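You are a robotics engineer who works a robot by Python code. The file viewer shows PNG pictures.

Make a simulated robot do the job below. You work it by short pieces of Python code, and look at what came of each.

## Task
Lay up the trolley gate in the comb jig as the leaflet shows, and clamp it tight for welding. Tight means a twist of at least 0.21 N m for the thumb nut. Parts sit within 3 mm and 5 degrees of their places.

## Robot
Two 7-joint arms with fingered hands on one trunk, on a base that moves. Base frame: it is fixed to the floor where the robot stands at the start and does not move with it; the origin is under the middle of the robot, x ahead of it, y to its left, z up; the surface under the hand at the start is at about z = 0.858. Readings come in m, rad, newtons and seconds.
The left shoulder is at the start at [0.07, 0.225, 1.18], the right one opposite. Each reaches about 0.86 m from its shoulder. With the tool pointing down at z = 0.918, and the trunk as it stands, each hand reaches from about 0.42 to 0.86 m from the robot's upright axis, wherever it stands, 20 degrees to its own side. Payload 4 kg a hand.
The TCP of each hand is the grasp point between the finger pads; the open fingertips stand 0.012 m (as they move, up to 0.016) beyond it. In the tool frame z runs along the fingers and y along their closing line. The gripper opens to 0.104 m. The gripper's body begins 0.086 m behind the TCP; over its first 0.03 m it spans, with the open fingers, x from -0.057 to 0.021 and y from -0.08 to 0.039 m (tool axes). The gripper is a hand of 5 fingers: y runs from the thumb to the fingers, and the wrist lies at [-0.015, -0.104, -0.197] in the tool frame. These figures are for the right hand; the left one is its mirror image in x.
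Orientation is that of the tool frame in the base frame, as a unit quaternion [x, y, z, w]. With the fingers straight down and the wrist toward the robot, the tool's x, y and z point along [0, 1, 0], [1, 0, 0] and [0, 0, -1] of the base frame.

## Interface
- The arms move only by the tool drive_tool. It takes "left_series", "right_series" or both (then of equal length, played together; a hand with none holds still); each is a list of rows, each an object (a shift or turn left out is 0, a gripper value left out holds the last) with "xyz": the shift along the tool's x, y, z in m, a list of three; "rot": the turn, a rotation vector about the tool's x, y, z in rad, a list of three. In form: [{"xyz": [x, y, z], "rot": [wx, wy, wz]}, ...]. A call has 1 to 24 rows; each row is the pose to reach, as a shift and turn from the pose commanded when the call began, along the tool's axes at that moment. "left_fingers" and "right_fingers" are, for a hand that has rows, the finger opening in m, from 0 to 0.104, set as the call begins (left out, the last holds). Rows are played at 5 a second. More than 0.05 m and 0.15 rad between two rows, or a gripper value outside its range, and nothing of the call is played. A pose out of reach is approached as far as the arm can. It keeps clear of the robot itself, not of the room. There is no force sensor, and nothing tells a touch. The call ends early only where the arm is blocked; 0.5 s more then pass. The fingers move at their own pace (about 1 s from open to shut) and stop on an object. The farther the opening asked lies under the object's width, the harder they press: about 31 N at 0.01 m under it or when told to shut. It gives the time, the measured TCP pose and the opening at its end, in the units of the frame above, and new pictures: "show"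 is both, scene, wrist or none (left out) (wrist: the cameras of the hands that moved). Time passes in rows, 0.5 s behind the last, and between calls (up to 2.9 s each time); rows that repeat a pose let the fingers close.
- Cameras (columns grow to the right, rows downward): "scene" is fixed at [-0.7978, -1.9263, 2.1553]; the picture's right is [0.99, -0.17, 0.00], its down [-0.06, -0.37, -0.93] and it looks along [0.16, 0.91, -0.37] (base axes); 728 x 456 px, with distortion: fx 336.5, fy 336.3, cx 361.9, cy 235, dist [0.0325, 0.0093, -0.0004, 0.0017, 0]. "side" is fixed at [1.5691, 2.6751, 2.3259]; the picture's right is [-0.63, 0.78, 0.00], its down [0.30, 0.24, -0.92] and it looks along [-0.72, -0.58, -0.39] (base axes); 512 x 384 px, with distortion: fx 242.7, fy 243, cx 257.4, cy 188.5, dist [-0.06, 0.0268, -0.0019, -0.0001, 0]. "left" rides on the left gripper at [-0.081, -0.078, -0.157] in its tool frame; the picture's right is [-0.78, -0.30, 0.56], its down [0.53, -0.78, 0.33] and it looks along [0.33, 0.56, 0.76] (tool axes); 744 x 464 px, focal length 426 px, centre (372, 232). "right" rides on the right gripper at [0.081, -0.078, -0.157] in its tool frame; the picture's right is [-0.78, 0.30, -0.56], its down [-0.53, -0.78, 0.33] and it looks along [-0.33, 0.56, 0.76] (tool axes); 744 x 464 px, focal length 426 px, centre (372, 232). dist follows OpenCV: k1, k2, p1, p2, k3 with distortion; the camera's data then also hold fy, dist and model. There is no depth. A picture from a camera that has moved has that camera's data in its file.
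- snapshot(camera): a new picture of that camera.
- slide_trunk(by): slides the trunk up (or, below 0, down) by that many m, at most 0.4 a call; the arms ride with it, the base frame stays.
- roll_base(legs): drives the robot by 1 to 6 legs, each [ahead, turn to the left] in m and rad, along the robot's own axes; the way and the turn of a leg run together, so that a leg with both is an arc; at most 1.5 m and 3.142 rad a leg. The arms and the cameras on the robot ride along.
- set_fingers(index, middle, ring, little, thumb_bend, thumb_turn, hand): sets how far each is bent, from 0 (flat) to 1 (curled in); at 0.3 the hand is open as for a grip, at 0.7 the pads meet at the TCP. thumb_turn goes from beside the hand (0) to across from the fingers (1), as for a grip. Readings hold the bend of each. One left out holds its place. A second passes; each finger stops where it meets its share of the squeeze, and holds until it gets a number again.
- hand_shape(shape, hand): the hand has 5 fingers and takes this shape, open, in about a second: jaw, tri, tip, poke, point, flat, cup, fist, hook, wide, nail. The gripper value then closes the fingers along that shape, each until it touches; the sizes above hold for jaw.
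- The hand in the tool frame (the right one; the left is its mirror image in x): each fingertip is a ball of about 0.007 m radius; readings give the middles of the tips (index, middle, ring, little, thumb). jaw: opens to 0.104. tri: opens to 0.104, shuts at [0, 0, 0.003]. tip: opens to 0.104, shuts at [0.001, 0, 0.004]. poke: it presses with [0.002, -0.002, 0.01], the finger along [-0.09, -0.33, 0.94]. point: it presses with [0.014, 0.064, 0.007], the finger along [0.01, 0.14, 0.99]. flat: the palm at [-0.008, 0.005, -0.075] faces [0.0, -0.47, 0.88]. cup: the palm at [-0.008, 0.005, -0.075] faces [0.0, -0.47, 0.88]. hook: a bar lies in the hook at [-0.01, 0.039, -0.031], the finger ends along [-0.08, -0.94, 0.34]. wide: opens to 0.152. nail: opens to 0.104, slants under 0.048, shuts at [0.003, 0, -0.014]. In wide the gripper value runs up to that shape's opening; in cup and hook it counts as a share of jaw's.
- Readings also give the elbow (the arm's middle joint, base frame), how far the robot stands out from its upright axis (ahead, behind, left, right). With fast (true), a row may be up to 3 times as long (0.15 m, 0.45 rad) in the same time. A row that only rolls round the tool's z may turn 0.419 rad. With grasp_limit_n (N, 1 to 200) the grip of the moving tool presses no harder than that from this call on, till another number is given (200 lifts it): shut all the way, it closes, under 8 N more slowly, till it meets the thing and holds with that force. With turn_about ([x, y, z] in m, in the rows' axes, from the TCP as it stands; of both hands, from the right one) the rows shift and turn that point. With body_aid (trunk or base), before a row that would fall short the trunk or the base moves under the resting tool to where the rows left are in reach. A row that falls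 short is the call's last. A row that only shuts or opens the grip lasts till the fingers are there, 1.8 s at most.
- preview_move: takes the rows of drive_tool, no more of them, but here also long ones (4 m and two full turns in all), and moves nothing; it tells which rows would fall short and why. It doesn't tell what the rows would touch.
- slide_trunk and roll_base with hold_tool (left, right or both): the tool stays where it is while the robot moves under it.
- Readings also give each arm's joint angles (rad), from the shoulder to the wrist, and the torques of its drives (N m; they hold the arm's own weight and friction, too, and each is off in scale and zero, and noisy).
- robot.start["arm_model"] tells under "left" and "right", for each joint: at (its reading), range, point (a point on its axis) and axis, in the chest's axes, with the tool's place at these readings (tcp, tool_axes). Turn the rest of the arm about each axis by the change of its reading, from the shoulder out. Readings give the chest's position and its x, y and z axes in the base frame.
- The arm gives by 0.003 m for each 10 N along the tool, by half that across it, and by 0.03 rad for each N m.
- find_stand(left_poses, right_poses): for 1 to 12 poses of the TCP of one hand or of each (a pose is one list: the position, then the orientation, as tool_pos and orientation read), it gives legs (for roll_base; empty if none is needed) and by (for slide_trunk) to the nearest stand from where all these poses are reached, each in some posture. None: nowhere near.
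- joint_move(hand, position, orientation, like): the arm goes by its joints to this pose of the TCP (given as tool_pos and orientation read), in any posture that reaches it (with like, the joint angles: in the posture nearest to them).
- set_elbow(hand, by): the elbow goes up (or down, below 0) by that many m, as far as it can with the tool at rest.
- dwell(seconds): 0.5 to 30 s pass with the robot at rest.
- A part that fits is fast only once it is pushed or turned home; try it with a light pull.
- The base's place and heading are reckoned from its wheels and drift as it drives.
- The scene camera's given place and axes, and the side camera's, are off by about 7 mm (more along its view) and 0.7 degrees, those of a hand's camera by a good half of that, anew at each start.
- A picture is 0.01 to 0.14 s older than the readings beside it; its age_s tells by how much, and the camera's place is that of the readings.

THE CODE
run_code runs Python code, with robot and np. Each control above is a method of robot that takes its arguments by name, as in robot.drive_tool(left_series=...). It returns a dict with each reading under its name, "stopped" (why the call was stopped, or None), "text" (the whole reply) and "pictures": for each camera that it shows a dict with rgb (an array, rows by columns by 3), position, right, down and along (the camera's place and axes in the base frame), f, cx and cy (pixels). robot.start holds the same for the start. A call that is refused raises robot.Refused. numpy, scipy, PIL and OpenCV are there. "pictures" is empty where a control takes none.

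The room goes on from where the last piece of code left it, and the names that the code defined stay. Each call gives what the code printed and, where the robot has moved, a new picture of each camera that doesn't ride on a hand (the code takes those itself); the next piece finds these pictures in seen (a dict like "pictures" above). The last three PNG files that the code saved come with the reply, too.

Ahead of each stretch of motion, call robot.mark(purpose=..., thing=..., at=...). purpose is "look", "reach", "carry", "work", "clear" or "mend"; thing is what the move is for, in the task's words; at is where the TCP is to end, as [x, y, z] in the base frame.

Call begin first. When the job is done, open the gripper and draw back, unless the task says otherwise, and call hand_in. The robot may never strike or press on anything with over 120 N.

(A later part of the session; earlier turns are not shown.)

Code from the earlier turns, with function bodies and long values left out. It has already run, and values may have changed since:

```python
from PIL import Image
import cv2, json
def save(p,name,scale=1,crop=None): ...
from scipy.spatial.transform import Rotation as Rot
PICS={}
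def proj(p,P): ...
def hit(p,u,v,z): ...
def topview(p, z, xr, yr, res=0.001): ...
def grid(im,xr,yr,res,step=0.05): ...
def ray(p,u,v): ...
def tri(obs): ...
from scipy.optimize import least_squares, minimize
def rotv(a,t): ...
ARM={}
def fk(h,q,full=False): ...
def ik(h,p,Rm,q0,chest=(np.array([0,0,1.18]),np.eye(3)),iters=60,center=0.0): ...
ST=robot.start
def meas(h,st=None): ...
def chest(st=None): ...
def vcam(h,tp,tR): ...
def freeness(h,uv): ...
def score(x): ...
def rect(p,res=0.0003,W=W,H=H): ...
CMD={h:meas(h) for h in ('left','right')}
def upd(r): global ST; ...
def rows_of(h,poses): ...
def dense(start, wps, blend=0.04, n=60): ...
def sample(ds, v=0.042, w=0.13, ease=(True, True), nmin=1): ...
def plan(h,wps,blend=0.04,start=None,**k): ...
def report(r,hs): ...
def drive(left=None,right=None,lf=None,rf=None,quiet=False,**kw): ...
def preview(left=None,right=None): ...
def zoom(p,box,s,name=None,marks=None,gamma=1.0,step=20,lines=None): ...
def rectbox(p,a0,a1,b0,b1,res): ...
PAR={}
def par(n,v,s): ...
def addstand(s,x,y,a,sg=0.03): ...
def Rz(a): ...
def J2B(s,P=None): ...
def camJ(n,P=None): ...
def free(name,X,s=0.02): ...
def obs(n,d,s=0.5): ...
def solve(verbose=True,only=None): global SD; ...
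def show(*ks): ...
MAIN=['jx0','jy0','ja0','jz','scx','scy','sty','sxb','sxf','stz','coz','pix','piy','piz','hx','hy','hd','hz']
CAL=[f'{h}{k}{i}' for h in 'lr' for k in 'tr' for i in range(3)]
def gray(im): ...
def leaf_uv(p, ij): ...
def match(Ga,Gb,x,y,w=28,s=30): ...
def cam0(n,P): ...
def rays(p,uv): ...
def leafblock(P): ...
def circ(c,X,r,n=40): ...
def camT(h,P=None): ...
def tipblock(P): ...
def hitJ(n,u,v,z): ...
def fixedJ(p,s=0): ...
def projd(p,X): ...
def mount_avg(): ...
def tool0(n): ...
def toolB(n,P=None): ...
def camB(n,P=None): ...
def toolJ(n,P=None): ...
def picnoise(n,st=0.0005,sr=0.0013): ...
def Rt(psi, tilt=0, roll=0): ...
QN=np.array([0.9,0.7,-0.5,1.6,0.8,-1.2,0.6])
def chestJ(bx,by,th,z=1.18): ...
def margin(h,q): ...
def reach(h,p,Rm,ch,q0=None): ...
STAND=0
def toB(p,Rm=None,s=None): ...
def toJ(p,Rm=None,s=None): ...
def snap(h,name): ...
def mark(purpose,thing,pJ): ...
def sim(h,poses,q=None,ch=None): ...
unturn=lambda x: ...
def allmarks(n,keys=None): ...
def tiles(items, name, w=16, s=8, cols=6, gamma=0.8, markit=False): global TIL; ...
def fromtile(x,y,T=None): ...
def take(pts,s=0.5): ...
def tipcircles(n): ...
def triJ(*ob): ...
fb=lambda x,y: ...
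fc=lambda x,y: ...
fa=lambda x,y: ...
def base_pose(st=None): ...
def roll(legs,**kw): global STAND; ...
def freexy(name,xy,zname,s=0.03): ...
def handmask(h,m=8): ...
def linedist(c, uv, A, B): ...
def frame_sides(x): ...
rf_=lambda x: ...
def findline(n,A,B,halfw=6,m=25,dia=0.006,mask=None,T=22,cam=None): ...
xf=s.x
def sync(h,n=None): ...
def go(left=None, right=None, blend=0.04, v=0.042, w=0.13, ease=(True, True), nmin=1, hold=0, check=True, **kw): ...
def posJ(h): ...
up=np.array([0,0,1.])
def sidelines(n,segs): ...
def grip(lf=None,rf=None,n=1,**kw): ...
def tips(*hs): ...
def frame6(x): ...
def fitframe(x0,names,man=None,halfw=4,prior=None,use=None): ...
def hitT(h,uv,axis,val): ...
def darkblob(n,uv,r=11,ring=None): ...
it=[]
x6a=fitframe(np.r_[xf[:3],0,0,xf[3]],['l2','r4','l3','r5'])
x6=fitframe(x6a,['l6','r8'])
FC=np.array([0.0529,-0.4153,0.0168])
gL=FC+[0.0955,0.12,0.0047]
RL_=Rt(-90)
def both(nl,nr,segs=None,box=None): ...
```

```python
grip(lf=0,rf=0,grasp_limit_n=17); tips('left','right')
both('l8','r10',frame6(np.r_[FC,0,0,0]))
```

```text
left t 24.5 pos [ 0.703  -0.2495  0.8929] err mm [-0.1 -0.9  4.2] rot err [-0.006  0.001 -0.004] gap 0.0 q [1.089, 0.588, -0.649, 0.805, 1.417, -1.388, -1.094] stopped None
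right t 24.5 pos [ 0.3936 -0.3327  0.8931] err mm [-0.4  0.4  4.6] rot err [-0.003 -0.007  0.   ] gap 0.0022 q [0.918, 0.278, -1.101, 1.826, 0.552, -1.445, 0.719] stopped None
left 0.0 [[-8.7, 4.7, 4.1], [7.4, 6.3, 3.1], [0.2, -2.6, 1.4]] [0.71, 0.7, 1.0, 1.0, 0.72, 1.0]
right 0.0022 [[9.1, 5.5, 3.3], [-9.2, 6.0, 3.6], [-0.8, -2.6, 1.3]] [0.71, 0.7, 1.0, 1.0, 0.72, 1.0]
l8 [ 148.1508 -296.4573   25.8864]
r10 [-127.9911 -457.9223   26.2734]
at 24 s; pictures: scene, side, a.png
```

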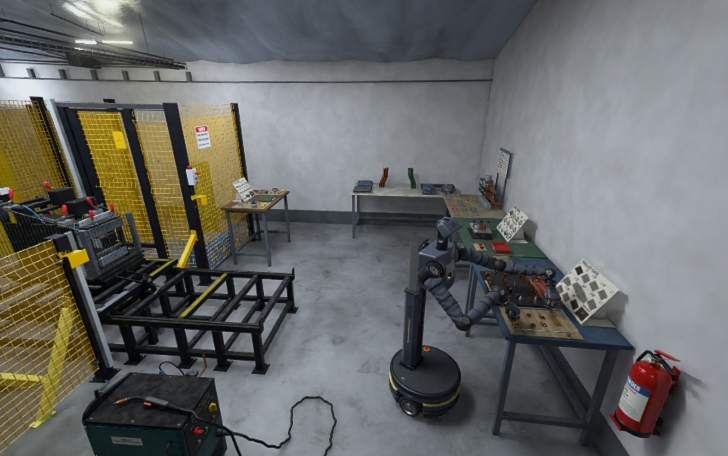

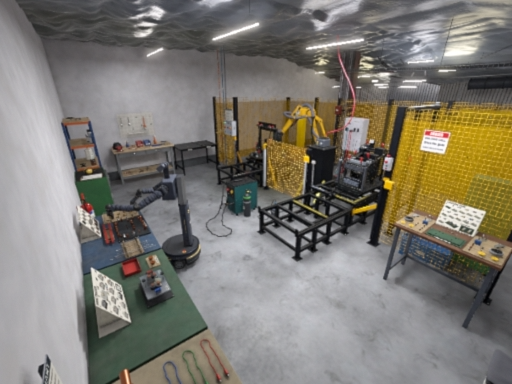

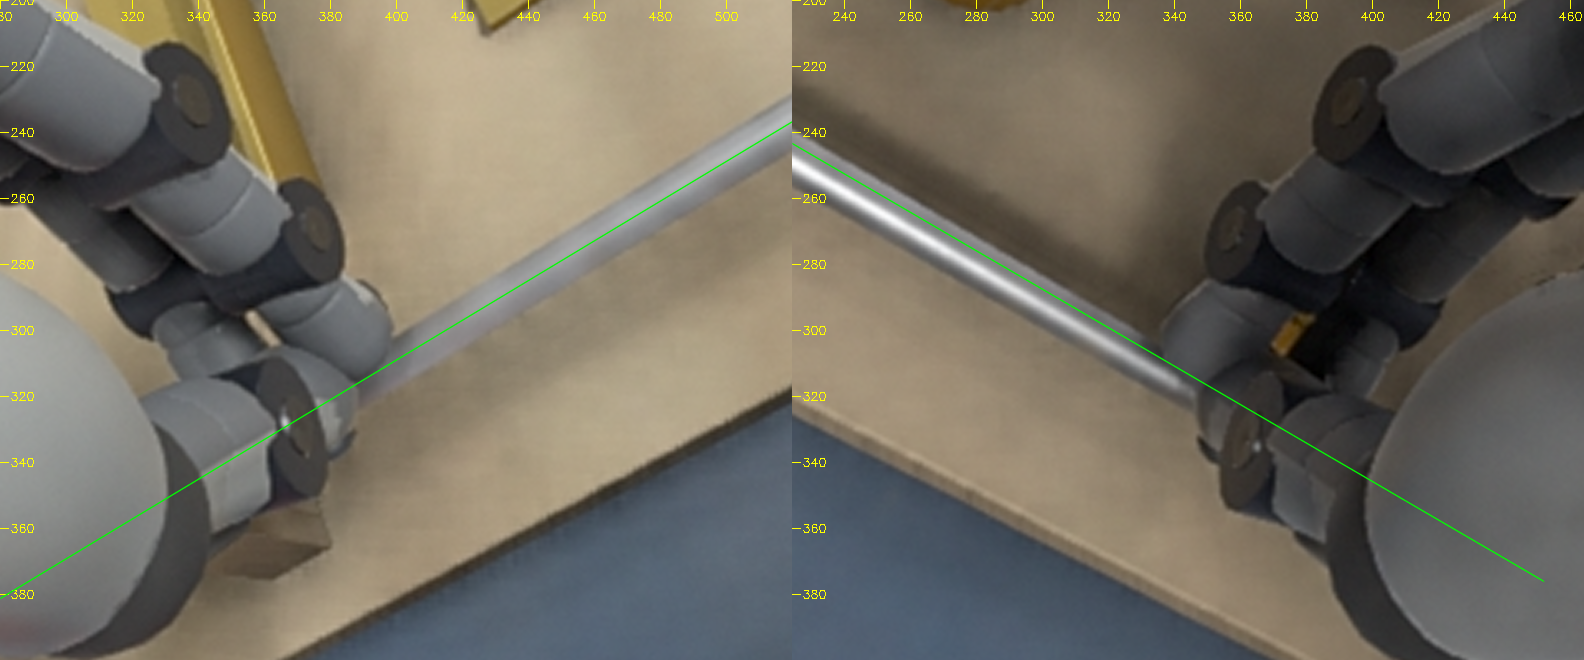

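```python
rng=np.random.default_rng(1)
def best_ik(h,p,Rm,ch,n=8):
    lo,hi=ARM[h]['rng'].T; outs=[reach(h,p,Rm,ch)]
    for i in range(n): outs.append(reach(h,p,Rm,ch,np.clip(QN+rng.normal(0,1,7)*[.4,.4,1,.3,1.2,.8,1.5],lo,hi)))
    return sorted(outs,key=lambda o:-o[0])
for stand in ((-0.55,-0.1,20),(-0.5,-0.15,30),(-0.525,0.04,0),(-0.525,0.04,20)):
  for z in (1.18,1.3):
    for tl in (10,-10,-25):
        o=best_ik('left',[0.037,0.18,0.028],Rt(90,tl),chestJ(*stand,z),4)
        print(stand,z,tl,round(o[0][0],2),o[0][1].round(2))
ch=chestJ(*toJ([0,0,0])[:2],np.degrees(-0.789-PAR['ja1']),1.18); print(ch[0],np.degrees(-0.789-PAR['ja1']))
for z in (1.1,1.18):
    ch=(np.r_[ch[0][:2],z-PAR['jz']],ch[1])
    print([(tl,round(float(reach('left',[0.233,-0.381,0.02],Rt(0,tl),ch)[0]),2)) for tl in (20,10,0,-10)])
```

```text
(-0.55, -0.1, 20) 1.18 10 0.08 [ 1.33 -0.09 -1.49  0.84  0.61 -1.92  2.05]
(-0.55, -0.1, 20) 1.18 -10 0.36 [ 1.72 -0.02 -2.2   0.94 -1.46  1.41 -0.99]
(-0.55, -0.1, 20) 1.18 -25 0.28 [ 1.31  0.14 -1.23  0.95  0.99 -1.73  1.94]
(-0.55, -0.1, 20) 1.3 10 0.14 [ 1.13 -0.26 -1.45  0.44  0.42 -1.64  2.04]
(-0.55, -0.1, 20) 1.3 -10 0.26 [ 0.97 -0.14 -0.76  0.7   0.07 -1.67  1.78]
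(-0.55, -0.1, 20) 1.3 -25 0.43 [ 1.44  0.02 -2.11  0.73  1.69 -1.19  1.97]
(-0.5, -0.15, 30) 1.18 10 0.2 [ 1.65 -0.2  -2.16  0.97  1.32 -1.61  2.24]
(-0.5, -0.15, 30) 1.18 -10 0.25 [ 1.37  0.02 -1.46  1.01  0.92 -1.76  1.99]
(-0.5, -0.15, 30) 1.18 -25 0.49 [ 1.51  0.1  -1.68  0.98  1.39 -1.52  1.94]
(-0.5, -0.15, 30) 1.3 10 0.15 [ 1.26 -0.25 -1.94  0.65  0.88 -1.57  2.16]
(-0.5, -0.15, 30) 1.3 -10 0.34 [ 1.23 -0.06 -1.61  0.79  0.9  -1.5   2.01]
(-0.5, -0.15, 30) 1.3 -25 0.42 [ 1.21  0.02 -1.48  0.77  1.06 -1.42  1.85]
(-0.525, 0.04, 0) 1.18 10 0.03 [ 1.56  0.15 -1.91  1.28  1.3  -1.98  2.67]
(-0.525, 0.04, 0) 1.18 -10 0.03 [ 1.34  0.38 -1.45  1.45  1.11 -1.98  2.57]
(-0.525, 0.04, 0) 1.18 -25 0.42 [ 1.57  0.53 -1.75  1.52  1.46 -1.56  2.58]
(-0.525, 0.04, 0) 1.3 10 0.16 [ 1.3   0.08 -1.91  1.05  1.11 -1.85  2.64]
(-0.525, 0.04, 0) 1.3 -10 0.16 [ 1.07  0.32 -1.38  1.28  0.83 -1.84  2.49]
(-0.525, 0.04, 0) 1.3 -25 0.28 [ 1.63  0.33 -2.28  1.38  1.66 -1.08  2.59]
(-0.525, 0.04, 20) 1.18 10 0.01 [ 1.35 -0.39 -1.6   0.71  0.77 -2.    2.23]
(-0.525, 0.04, 20) 1.18 -10 0.23 [ 1.47 -0.17 -1.67  0.96  1.2  -1.78  2.34]
(-0.525, 0.04, 20) 1.18 -25 0.37 [ 1.46 -0.02 -1.6   1.06  1.33 -1.64  2.31]
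(-0.525, 0.04, 20) 1.3 10 -1.02 [ 1.05 -0.4  -1.44  0.56  0.38 -1.83  2.21]
(-0.525, 0.04, 20) 1.3 -10 0.15 [ 1.13 -0.25 -1.44  0.72  0.73 -1.69  2.21]
(-0.525, 0.04, 20) 1.3 -25 0.31 [ 1.24 -0.09 -1.64  0.87  1.17 -1.47  2.25]
[-0.5953 -0.2408  0.3128] -29.92462645106772
[(20, 0.77), (10, 0.66), (0, 0.38), (-10, -1.01)]
[(20, 0.72), (10, 0.57), (0, 0.28), (-10, -1.02)]
at 24 s; pictures: none, as the robot has not moved
```

```python
gL=FC+[0.18,0.032,0.002]; gR=FC+[-0.18,-0.032,0.002]
def arcs(x,legs):
    x=np.array(x,float); path=[x.copy()]
    for d,a in legs:
        for i in range(20):
            x[2]+=a/40; x[:2]+=d/20*np.array([np.cos(x[2]),np.sin(x[2])]); x[2]+=a/40; path.append(x.copy())
    return np.array(path)
def robotJ():
    b=base_pose(); c=np.array(ST['chest position']); return np.r_[toJ(np.r_[c[:2],0])[:2],np.arctan2(ST['chest axes'][0][1],ST['chest axes'][0][0])-PAR[f'ja{STAND}']]
r_now=robotJ(); WS=np.array([-0.525,0.03,0.0]); print(r_now)
for nl in (2,3):
    f=lambda v:sum(np.hypot(v[2*i],0.55*v[2*i+1]) for i in range(nl))
    o=minimize(f,[-0.4,0.2,0.4,0.3,0.1,0][:2*nl],constraints=[dict(type='eq',fun=lambda v:arcs(r_now,v.reshape(-1,2))[-1]-WS),dict(type='ineq',fun=lambda v:-0.52-arcs(r_now,v.reshape(-1,2))[:,0].max())])
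    print(o.x.reshape(-1,2),o.fun,arcs(r_now,o.x.reshape(-1,2))[::20])
# the carry as seen from the robot: fake jig placed as it will lie at the work stand
def fake(p,Rm,stand,dz):
    Rr=Rz(r_now[2]-stand[2]); return toB(np.r_[r_now[:2],0]+Rr@(np.asarray(p)-np.r_[stand[:2],0])-[0,0,dz],Rr@Rm)
dz=0.12
C1=np.r_[WS[:2],0]+Rz(WS[2]-r_now[2])@(FC-np.r_[r_now[:2],0])+[0,0,dz]; a1=WS[2]-r_now[2]
C2=np.array([0.0027,0,0.025])
def framehands(C,a,tl=0,tr=0): return (C+Rz(a)@[0.18,0.032,0.002],Rt(np.degrees(a),tl)),(C+Rz(a)@[-0.18,-0.032,0.002],Rt(np.degrees(a),tr))
seq=[framehands(C1+(C2+[0,0,0.06]-C1)*t,a1+(np.pi/2-a1)*t) for t in np.linspace(0,1,10)]+[framehands(C2,np.pi/2)]
PL=[toB(gL+0.03*up,Rt(0))]+[fake(*s[0],WS,dz) for s in seq]; PR=[toB(gR,Rt(0))]+[fake(*s[1],WS,dz) for s in seq]
print(sim('left',PL),sim('right',PR)); print(preview(left=PL,right=PR))
```

```text
[-0.5965 -0.2402 -0.5192]
[[-1.083   0.2551]
 [ 1.0824  0.2641]] 2.184168637810278 [[-0.5965 -0.2402 -0.5192]
 [-1.5948  0.1721 -0.2641]
 [-0.525   0.03    0.    ]]
[[-0.4383 -0.1313]
 [-0.0008  0.7792]
 [ 0.4387 -0.1286]] 1.3171624503634902 [[-0.5965 -0.2402 -0.5192]
 [-0.9617  0.0016 -0.6506]
 [-0.9625  0.0018  0.1286]
 [-0.525   0.03    0.    ]]
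(array([0.3 , 0.23, 0.52, 0.58, 0.43, 0.29, 0.15, 0.02, 0.02, 0.04, 0.04, 0.15]), array([ 1.25,  0.34, -1.79,  1.51,  1.08, -1.86,  2.83])) (array([0.58, 0.59, 0.65, 0.64, 0.66, 0.71, 0.78, 0.87, 0.92, 0.83, 0.73, 0.79]), array([ 0.91,  0.68, -1.07,  1.19,  1.72, -1.22, -1.32]))
every row is in reach
left fingertips at the last pose, as now bent (base frame): [[0.466, -0.248, 0.77], [0.455, -0.235, 0.771], [0.436, -0.229, 0.839], [0.426, -0.222, 0.844], [0.455, -0.246, 0.773]]
right fingertips at the last pose, as now bent (base frame): [[0.243, -0.534, 0.771], [0.255, -0.545, 0.771], [0.259, -0.564, 0.839], [0.267, -0.573, 0.844], [0.243, -0.544, 0.773]]
at 24 s; pictures: scene, side
```

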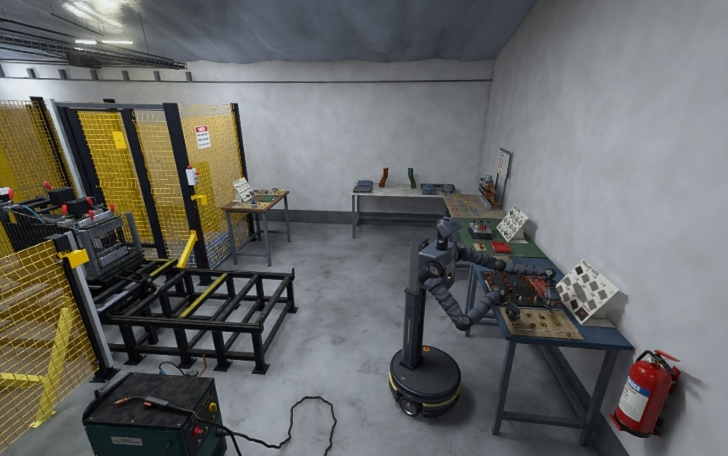

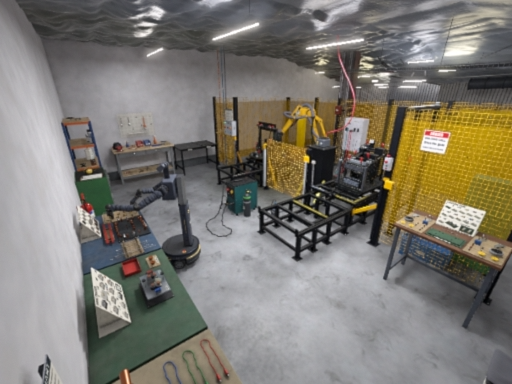

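```python
mark('mend','frame',gL)
pL0=toJ(CMD['left'][0]); pR0=toJ(CMD['right'][0])
grip(lf=0.016,rf=0.016,grasp_limit_n=7,quiet=True); tips('left','right')
assert ST['left_fingertips'][4][1]<-0.01 and ST['right_fingertips'][4][1]<-0.01
go(left=[(pL0+0.04*up,Rt(-90)),(gL+0.04*up,Rt(0)),(gL+0.02*up,Rt(0))],right=[(gR,Rt(0))],blend=0.02)
both('l9','r11',frame6(np.r_[FC,0,0,0]))
zoom(PICS['l9'],(0,0,744,464),2.1,'b.png',marks=list(allmarks('l9').values()),lines=sidelines('l9',frame6(np.r_[FC,0,0,0])),gamma=0.8,step=50);
```

```text
left 0.0147 [[-8.9, 14.9, 3.6], [9.3, 15.1, 3.3], [-0.1, -15.9, 3.5]] [0.63, 0.64, 0.95, 0.96, 0.65, 1.0]
right 0.0191 [[8.8, 15.1, 4.5], [-9.0, 16.4, 4.1], [-0.1, -15.7, 2.1]] [0.64, 0.64, 0.95, 0.96, 0.62, 1.0]
left t 29.3 pos [ 0.7629 -0.3553  0.9057] err mm [ 1.5  0.4 -0.3] rot err [-0.002  0.006  0.   ] gap 0.0147 q [1.278, 0.239, -0.857, 0.539, 0.445, -1.141, 0.782] stopped None
right t 29.3 pos [ 0.396  -0.3214  0.8861] err mm [-1.3  1.2  0.1] rot err [ 0.004 -0.005 -0.004] gap 0.0191 q [0.913, 0.265, -1.127, 1.826, 0.534, -1.438, 0.747] stopped None
l9 [ 233.9111 -382.9151   37.4854]
r11 [-128.633  -447.1459   19.5336]
at 29 s; pictures: scene, side, a.png, b.png
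```

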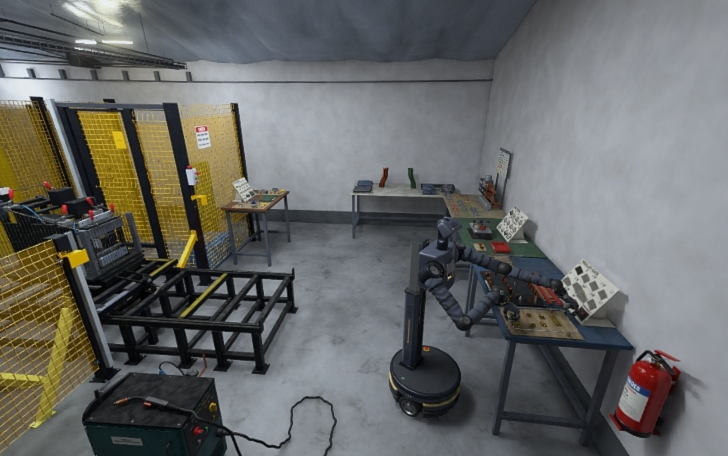

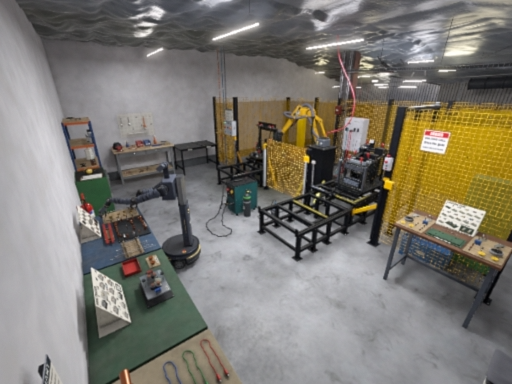

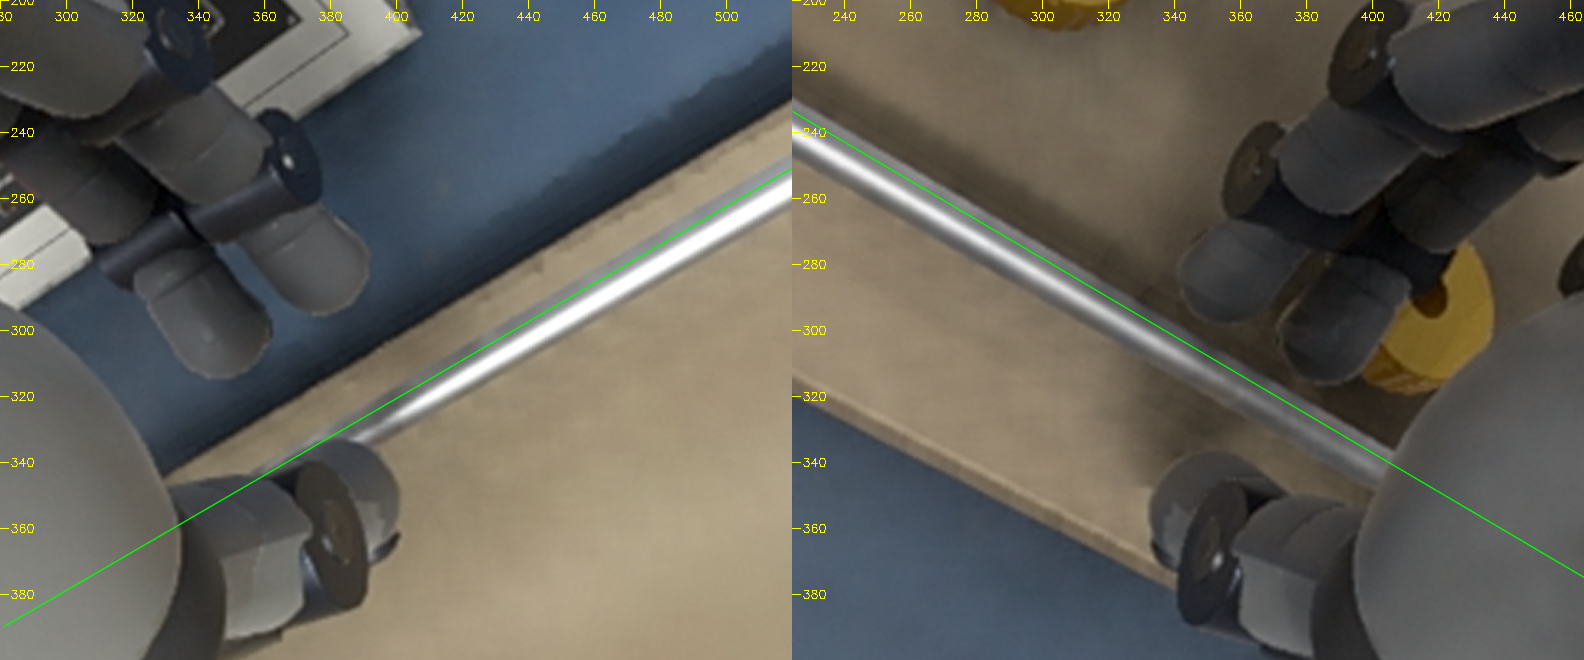

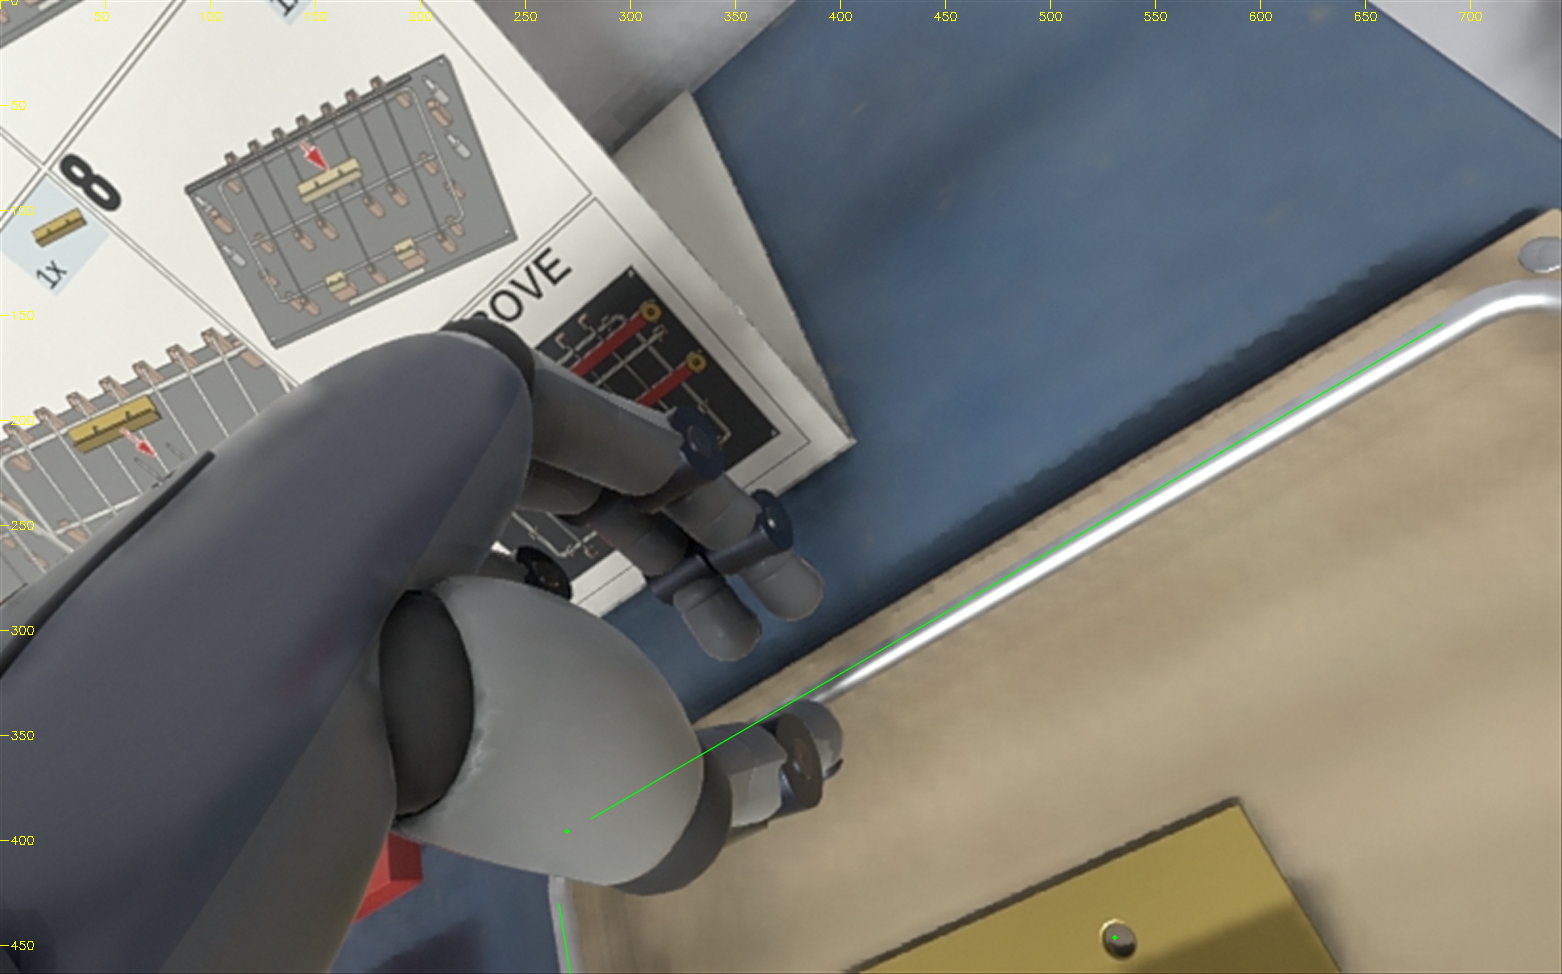

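```python
sync('left','l9'); sync('right','r11')
FC=FC+[-0.001,0,0]; gL=FC+[0.18,0.032,0.002]; gR=FC+[-0.18,-0.032,0.002]
go(left=[(gL,Rt(0))],right=[(gR,Rt(0))],v=0.01,check=False)
grip(lf=0,rf=0,grasp_limit_n=7); tips('left','right')
both('l10','r12',frame6(np.r_[FC,0,0,0]))
```

```text
left t 30.1 pos [ 0.7598 -0.3565  0.8864] err mm [-0.6 -1.   0.4] rot err [-0.002 -0.004  0.001] gap 0.0147 q [1.248, 0.234, -0.862, 0.534, 0.428, -1.107, 0.803] stopped None
right t 30.1 pos [ 0.3957 -0.3231  0.8851] err mm [-0.6 -0.8 -0.9] rot err [ 0.002 -0.003  0.003] gap 0.0191 q [0.915, 0.271, -1.126, 1.824, 0.543, -1.431, 0.737] stopped None
left t 31.4 pos [ 0.7597 -0.3566  0.886 ] err mm [-0.7 -1.1  0. ] rot err [-0.003 -0.002  0.001] gap 0.0012 q [1.248, 0.234, -0.862, 0.536, 0.426, -1.108, 0.805] stopped None
right t 31.4 pos [ 0.3956 -0.3222  0.8855] err mm [-0.7  0.1 -0.5] rot err [ 0.002 -0.003  0.003] gap 0.0028 q [0.915, 0.269, -1.126, 1.822, 0.541, -1.431, 0.735] stopped None
left 0.0012 [[-9.4, 7.6, 3.3], [7.9, 7.9, 4.1], [-0.2, -9.5, 2.2]] [0.69, 0.69, 0.98, 0.99, 0.7, 1.0]
right 0.0028 [[8.8, 6.7, 4.1], [-9.1, 8.0, 3.8], [0.5, -10.6, 2.7]] [0.69, 0.69, 0.96, 0.98, 0.68, 1.0]
l10 [ 231.6856 -384.3201   18.5545]
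r12 [-127.9743 -447.7896   18.2701]
at 31 s; pictures: scene, side, a.png
```

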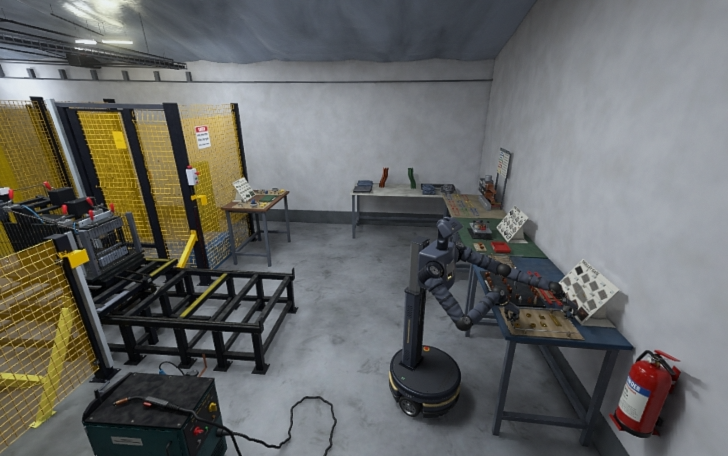

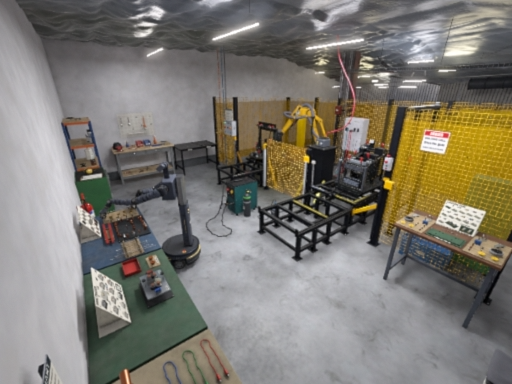

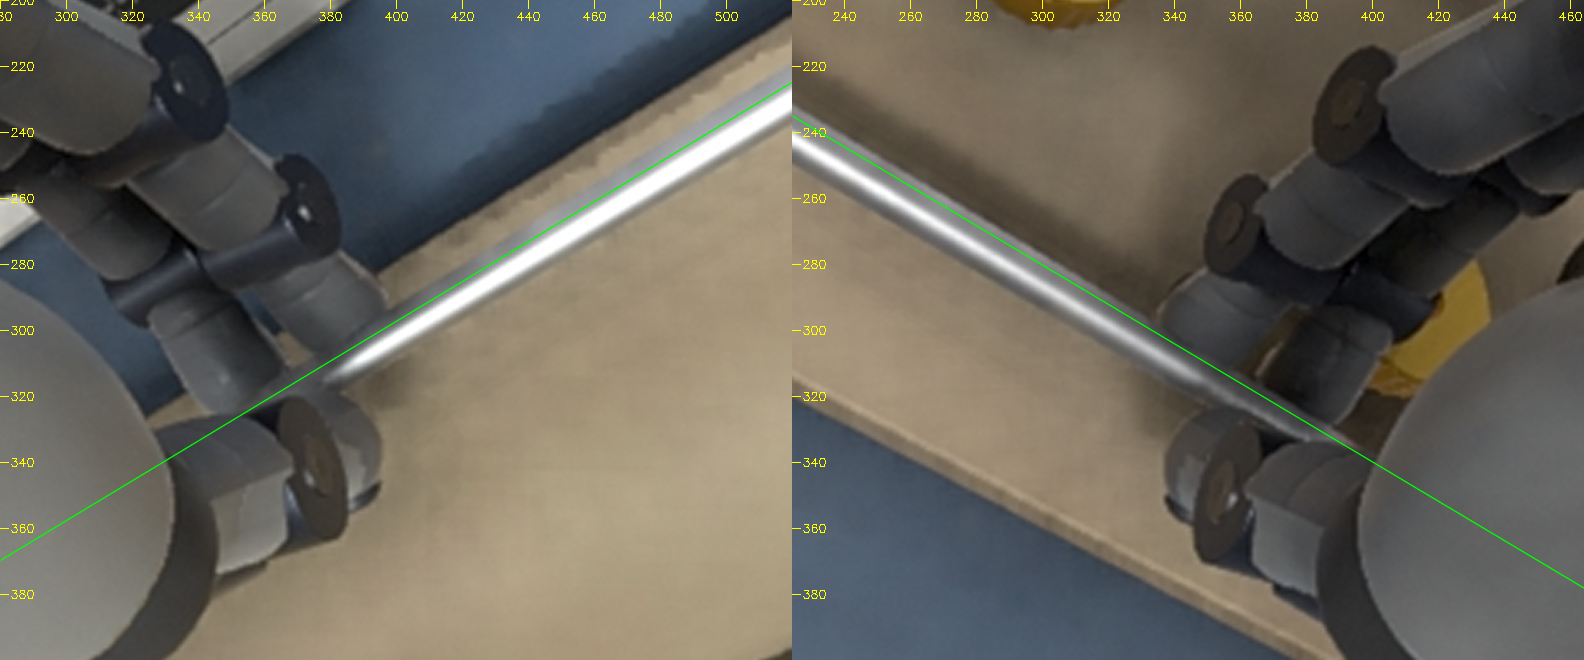

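```python
def trunk(by,**kw):
    z0=ST['trunk travel left (down, up)'][1]
    r=upd(robot.slide_trunk(by=float(by),**kw)); dz=z0-r['trunk travel left (down, up)'][1]
    for h in CMD:
        if kw.get('hold_tool') in (h,'both'): continue
        CMD[h]=(CMD[h][0]+[0,0,dz],CMD[h][1])
    print('trunk',dz,r['chest position']); report(r,CMD); return r
mark('carry','frame',[0.0347,-0.18,0.027])
trunk(0.025); tips('left','right')
both('l11','r13',frame6(np.r_[FC+[0,0,0.025],0,0,0]))
x6=fitframe(np.r_[FC+[0,0,0.025],0,0,0],['l11','r13'],halfw=7); print(x6)
zoom(PICS['r13'],(0,0,744,464),2.1,'b.png',lines=sidelines('r13',frame6(x6)),gamma=0.8,step=50);
```

```text
trunk 0.025000000000000022 [0.0014, -0.0003, 1.2038]
left t 32.4 pos [ 0.7615 -0.3568  0.9099] err mm [ 1.1 -1.3 -1.1] rot err [-0.003 -0.002  0.001] gap 0.0016 q [1.257, 0.239, -0.895, 0.538, 0.454, -1.107, 0.812] stopped None
right t 32.4 pos [ 0.397  -0.3242  0.9102] err mm [ 0.7 -1.9 -0.8] rot err [ 0.003 -0.     0.003] gap 0.0022 q [0.92, 0.271, -1.129, 1.822, 0.546, -1.429, 0.74] stopped None
left 0.0016 [[-9.4, 7.6, 3.3], [8.6, 7.6, 4.3], [-0.2, -9.5, 2.2]] [0.69, 0.7, 1.0, 1.0, 0.7, 1.0]
right 0.0022 [[8.8, 6.7, 4.1], [-8.4, 7.2, 4.4], [1.5, -9.9, 3.0]] [0.69, 0.7, 1.0, 1.0, 0.68, 1.0]
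l11 [ 232.7546 -384.6284   42.5866]
r13 [-126.6289 -448.8625   42.3965]
[('l11', 3, 15, 0.0), ('r13', 0, 4, -0.1), ('r13', 1, 12, 0.1), ('r13', 2, 16, 0.0), ('r13', 3, 4, -1.2)]
[ 0.0513 -0.4154  0.0411 -0.0082 -0.0048  0.0017]
at 32 s; pictures: scene, side, a.png, b.png
```

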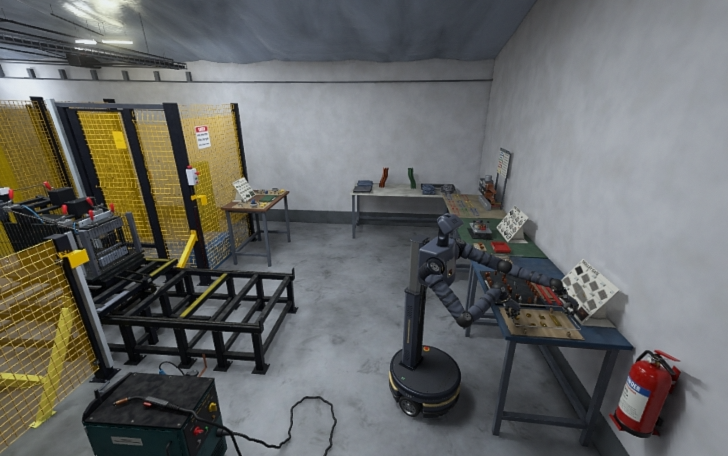

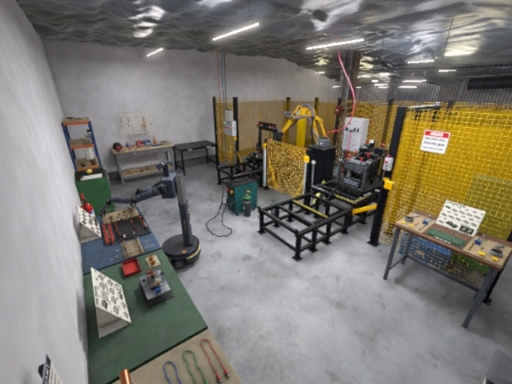

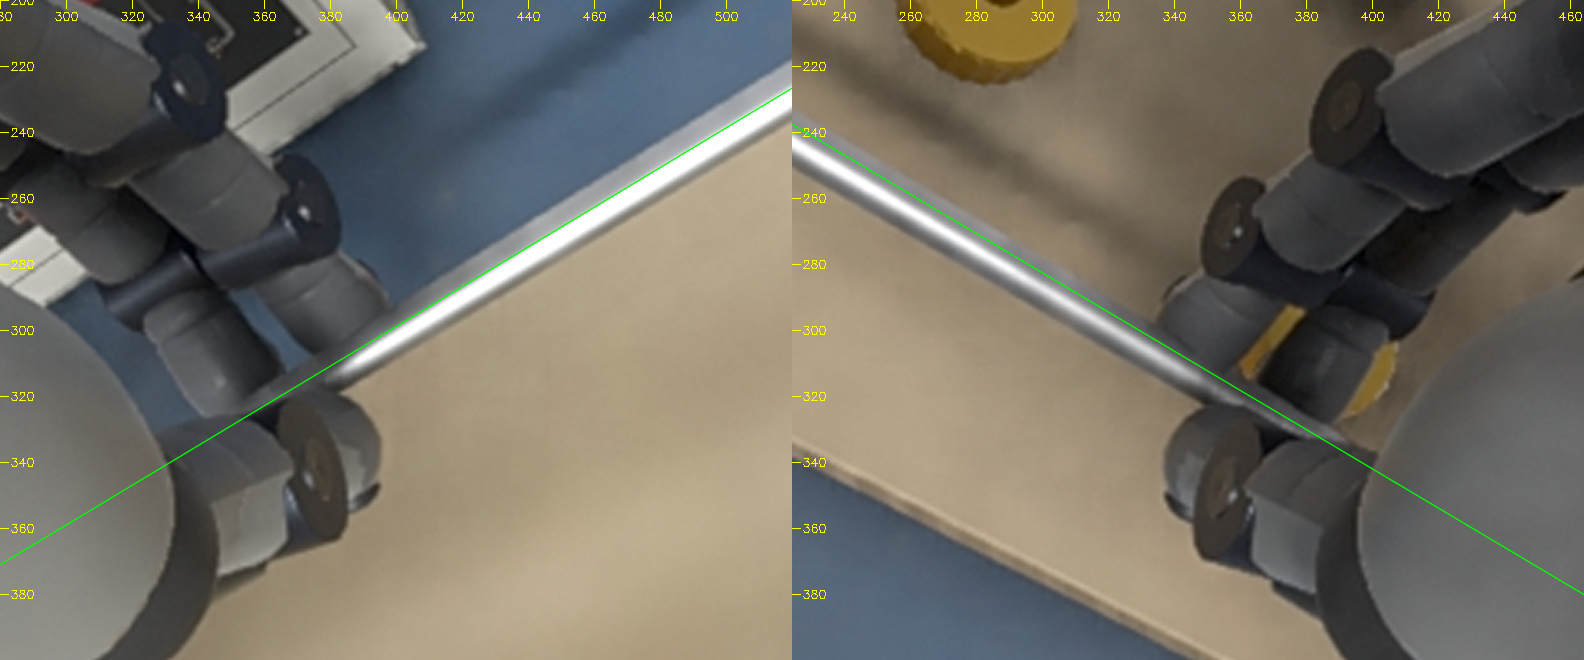

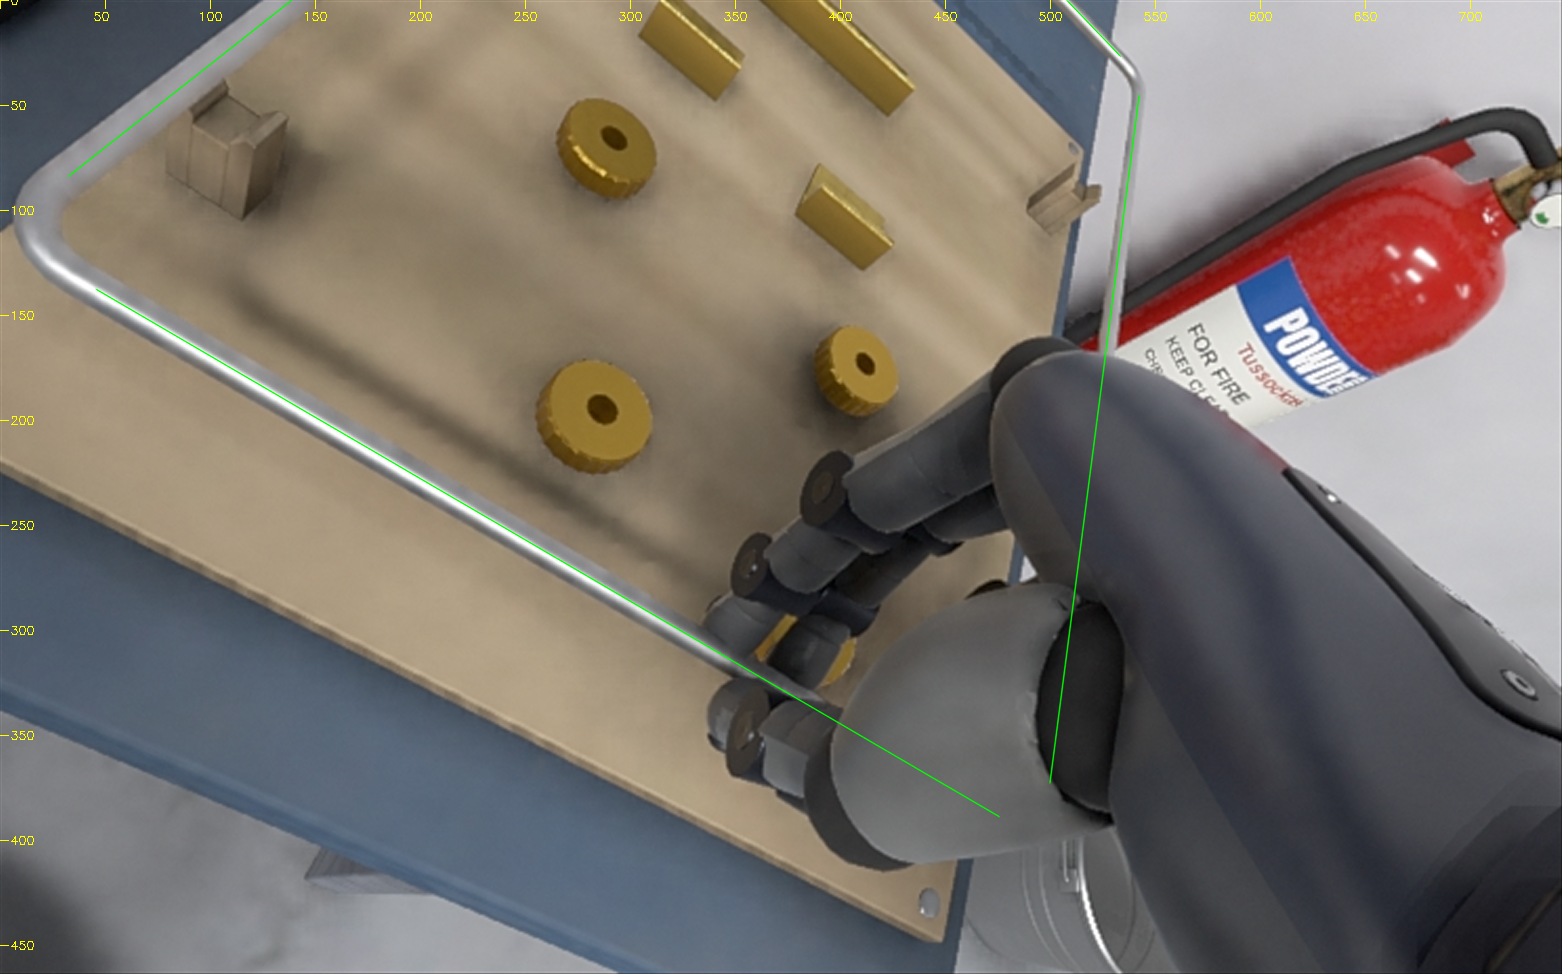

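```python
trunk(0.11); tips('left','right')
both('l12','r14',frame6(x6+[0,0,0.11,0,0,0]))
x6b=fitframe(x6+[0,0,0.11,0,0,0],['l12','r14'],halfw=7); print(x6b)
def inhand(n,x6):
    tp,tR=toolJ(n); a=0.18 if PICS[n]['hand']=='left' else -0.18
    Rm=Rot.from_rotvec(x6[3:]).as_matrix(); return (tR.T@(x6[:3]+Rm@[a,a/0.18*0.032,0]-tp)*1000).round(1)
print(inhand('l11',x6),inhand('r13',x6),inhand('l12',x6b),inhand('r14',x6b))
d=lambda a,b,box:np.hstack([zoom(PICS[a],box,4,gamma=0.8),zoom(PICS[b],box,4,gamma=0.8)])
Image.fromarray(np.vstack([d('l11','l12',(320,240,520,360)),d('r13','r14',(224,240,424,360))])).save('b.png')
```

```text
trunk 0.10999999999999999 [0.0014, 0.0001, 1.3135]
left t 34.3 pos [ 0.7591 -0.3565  1.0193] err mm [-1.3 -1.  -1.7] rot err [-0.003 -0.002  0.001] gap 0.0016 q [1.257, 0.244, -0.908, 0.546, 0.463, -1.108, 0.819] stopped None
right t 34.3 pos [ 0.3972 -0.3234  1.0197] err mm [ 0.9 -1.1 -1.3] rot err [ 0.003 -0.     0.003] gap 0.0022 q [0.918, 0.271, -1.127, 1.824, 0.545, -1.433, 0.738] stopped None
left 0.0016 [[-9.4, 7.6, 3.3], [8.6, 7.6, 4.3], [-0.2, -9.5, 2.2]] [0.69, 0.7, 1.0, 1.0, 0.7, 1.0]
right 0.0022 [[8.8, 6.7, 4.1], [-8.4, 7.2, 4.4], [0.9, -9.3, 2.4]] [0.69, 0.7, 1.0, 1.0, 0.68, 1.0]
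l12 [ 231.8864 -384.4595  152.25  ]
r14 [-126.2836 -448.6102  152.4848]
[('l12', 3, 16, -0.2), ('r14', 0, 5, 0.1), ('r14', 1, 12, -0.0), ('r14', 2, 16, 0.1), ('r14', 3, 4, 0.5)]
[ 0.0504 -0.4161  0.1522 -0.0011  0.0003  0.0035]
[ 1.6 -1.5  0.9] [ 1.2 -2.   1.9] [ 1.  -1.6  0.2] [-0.1 -3.2  0.2]
at 34 s; pictures: scene, side, a.png, b.png
```

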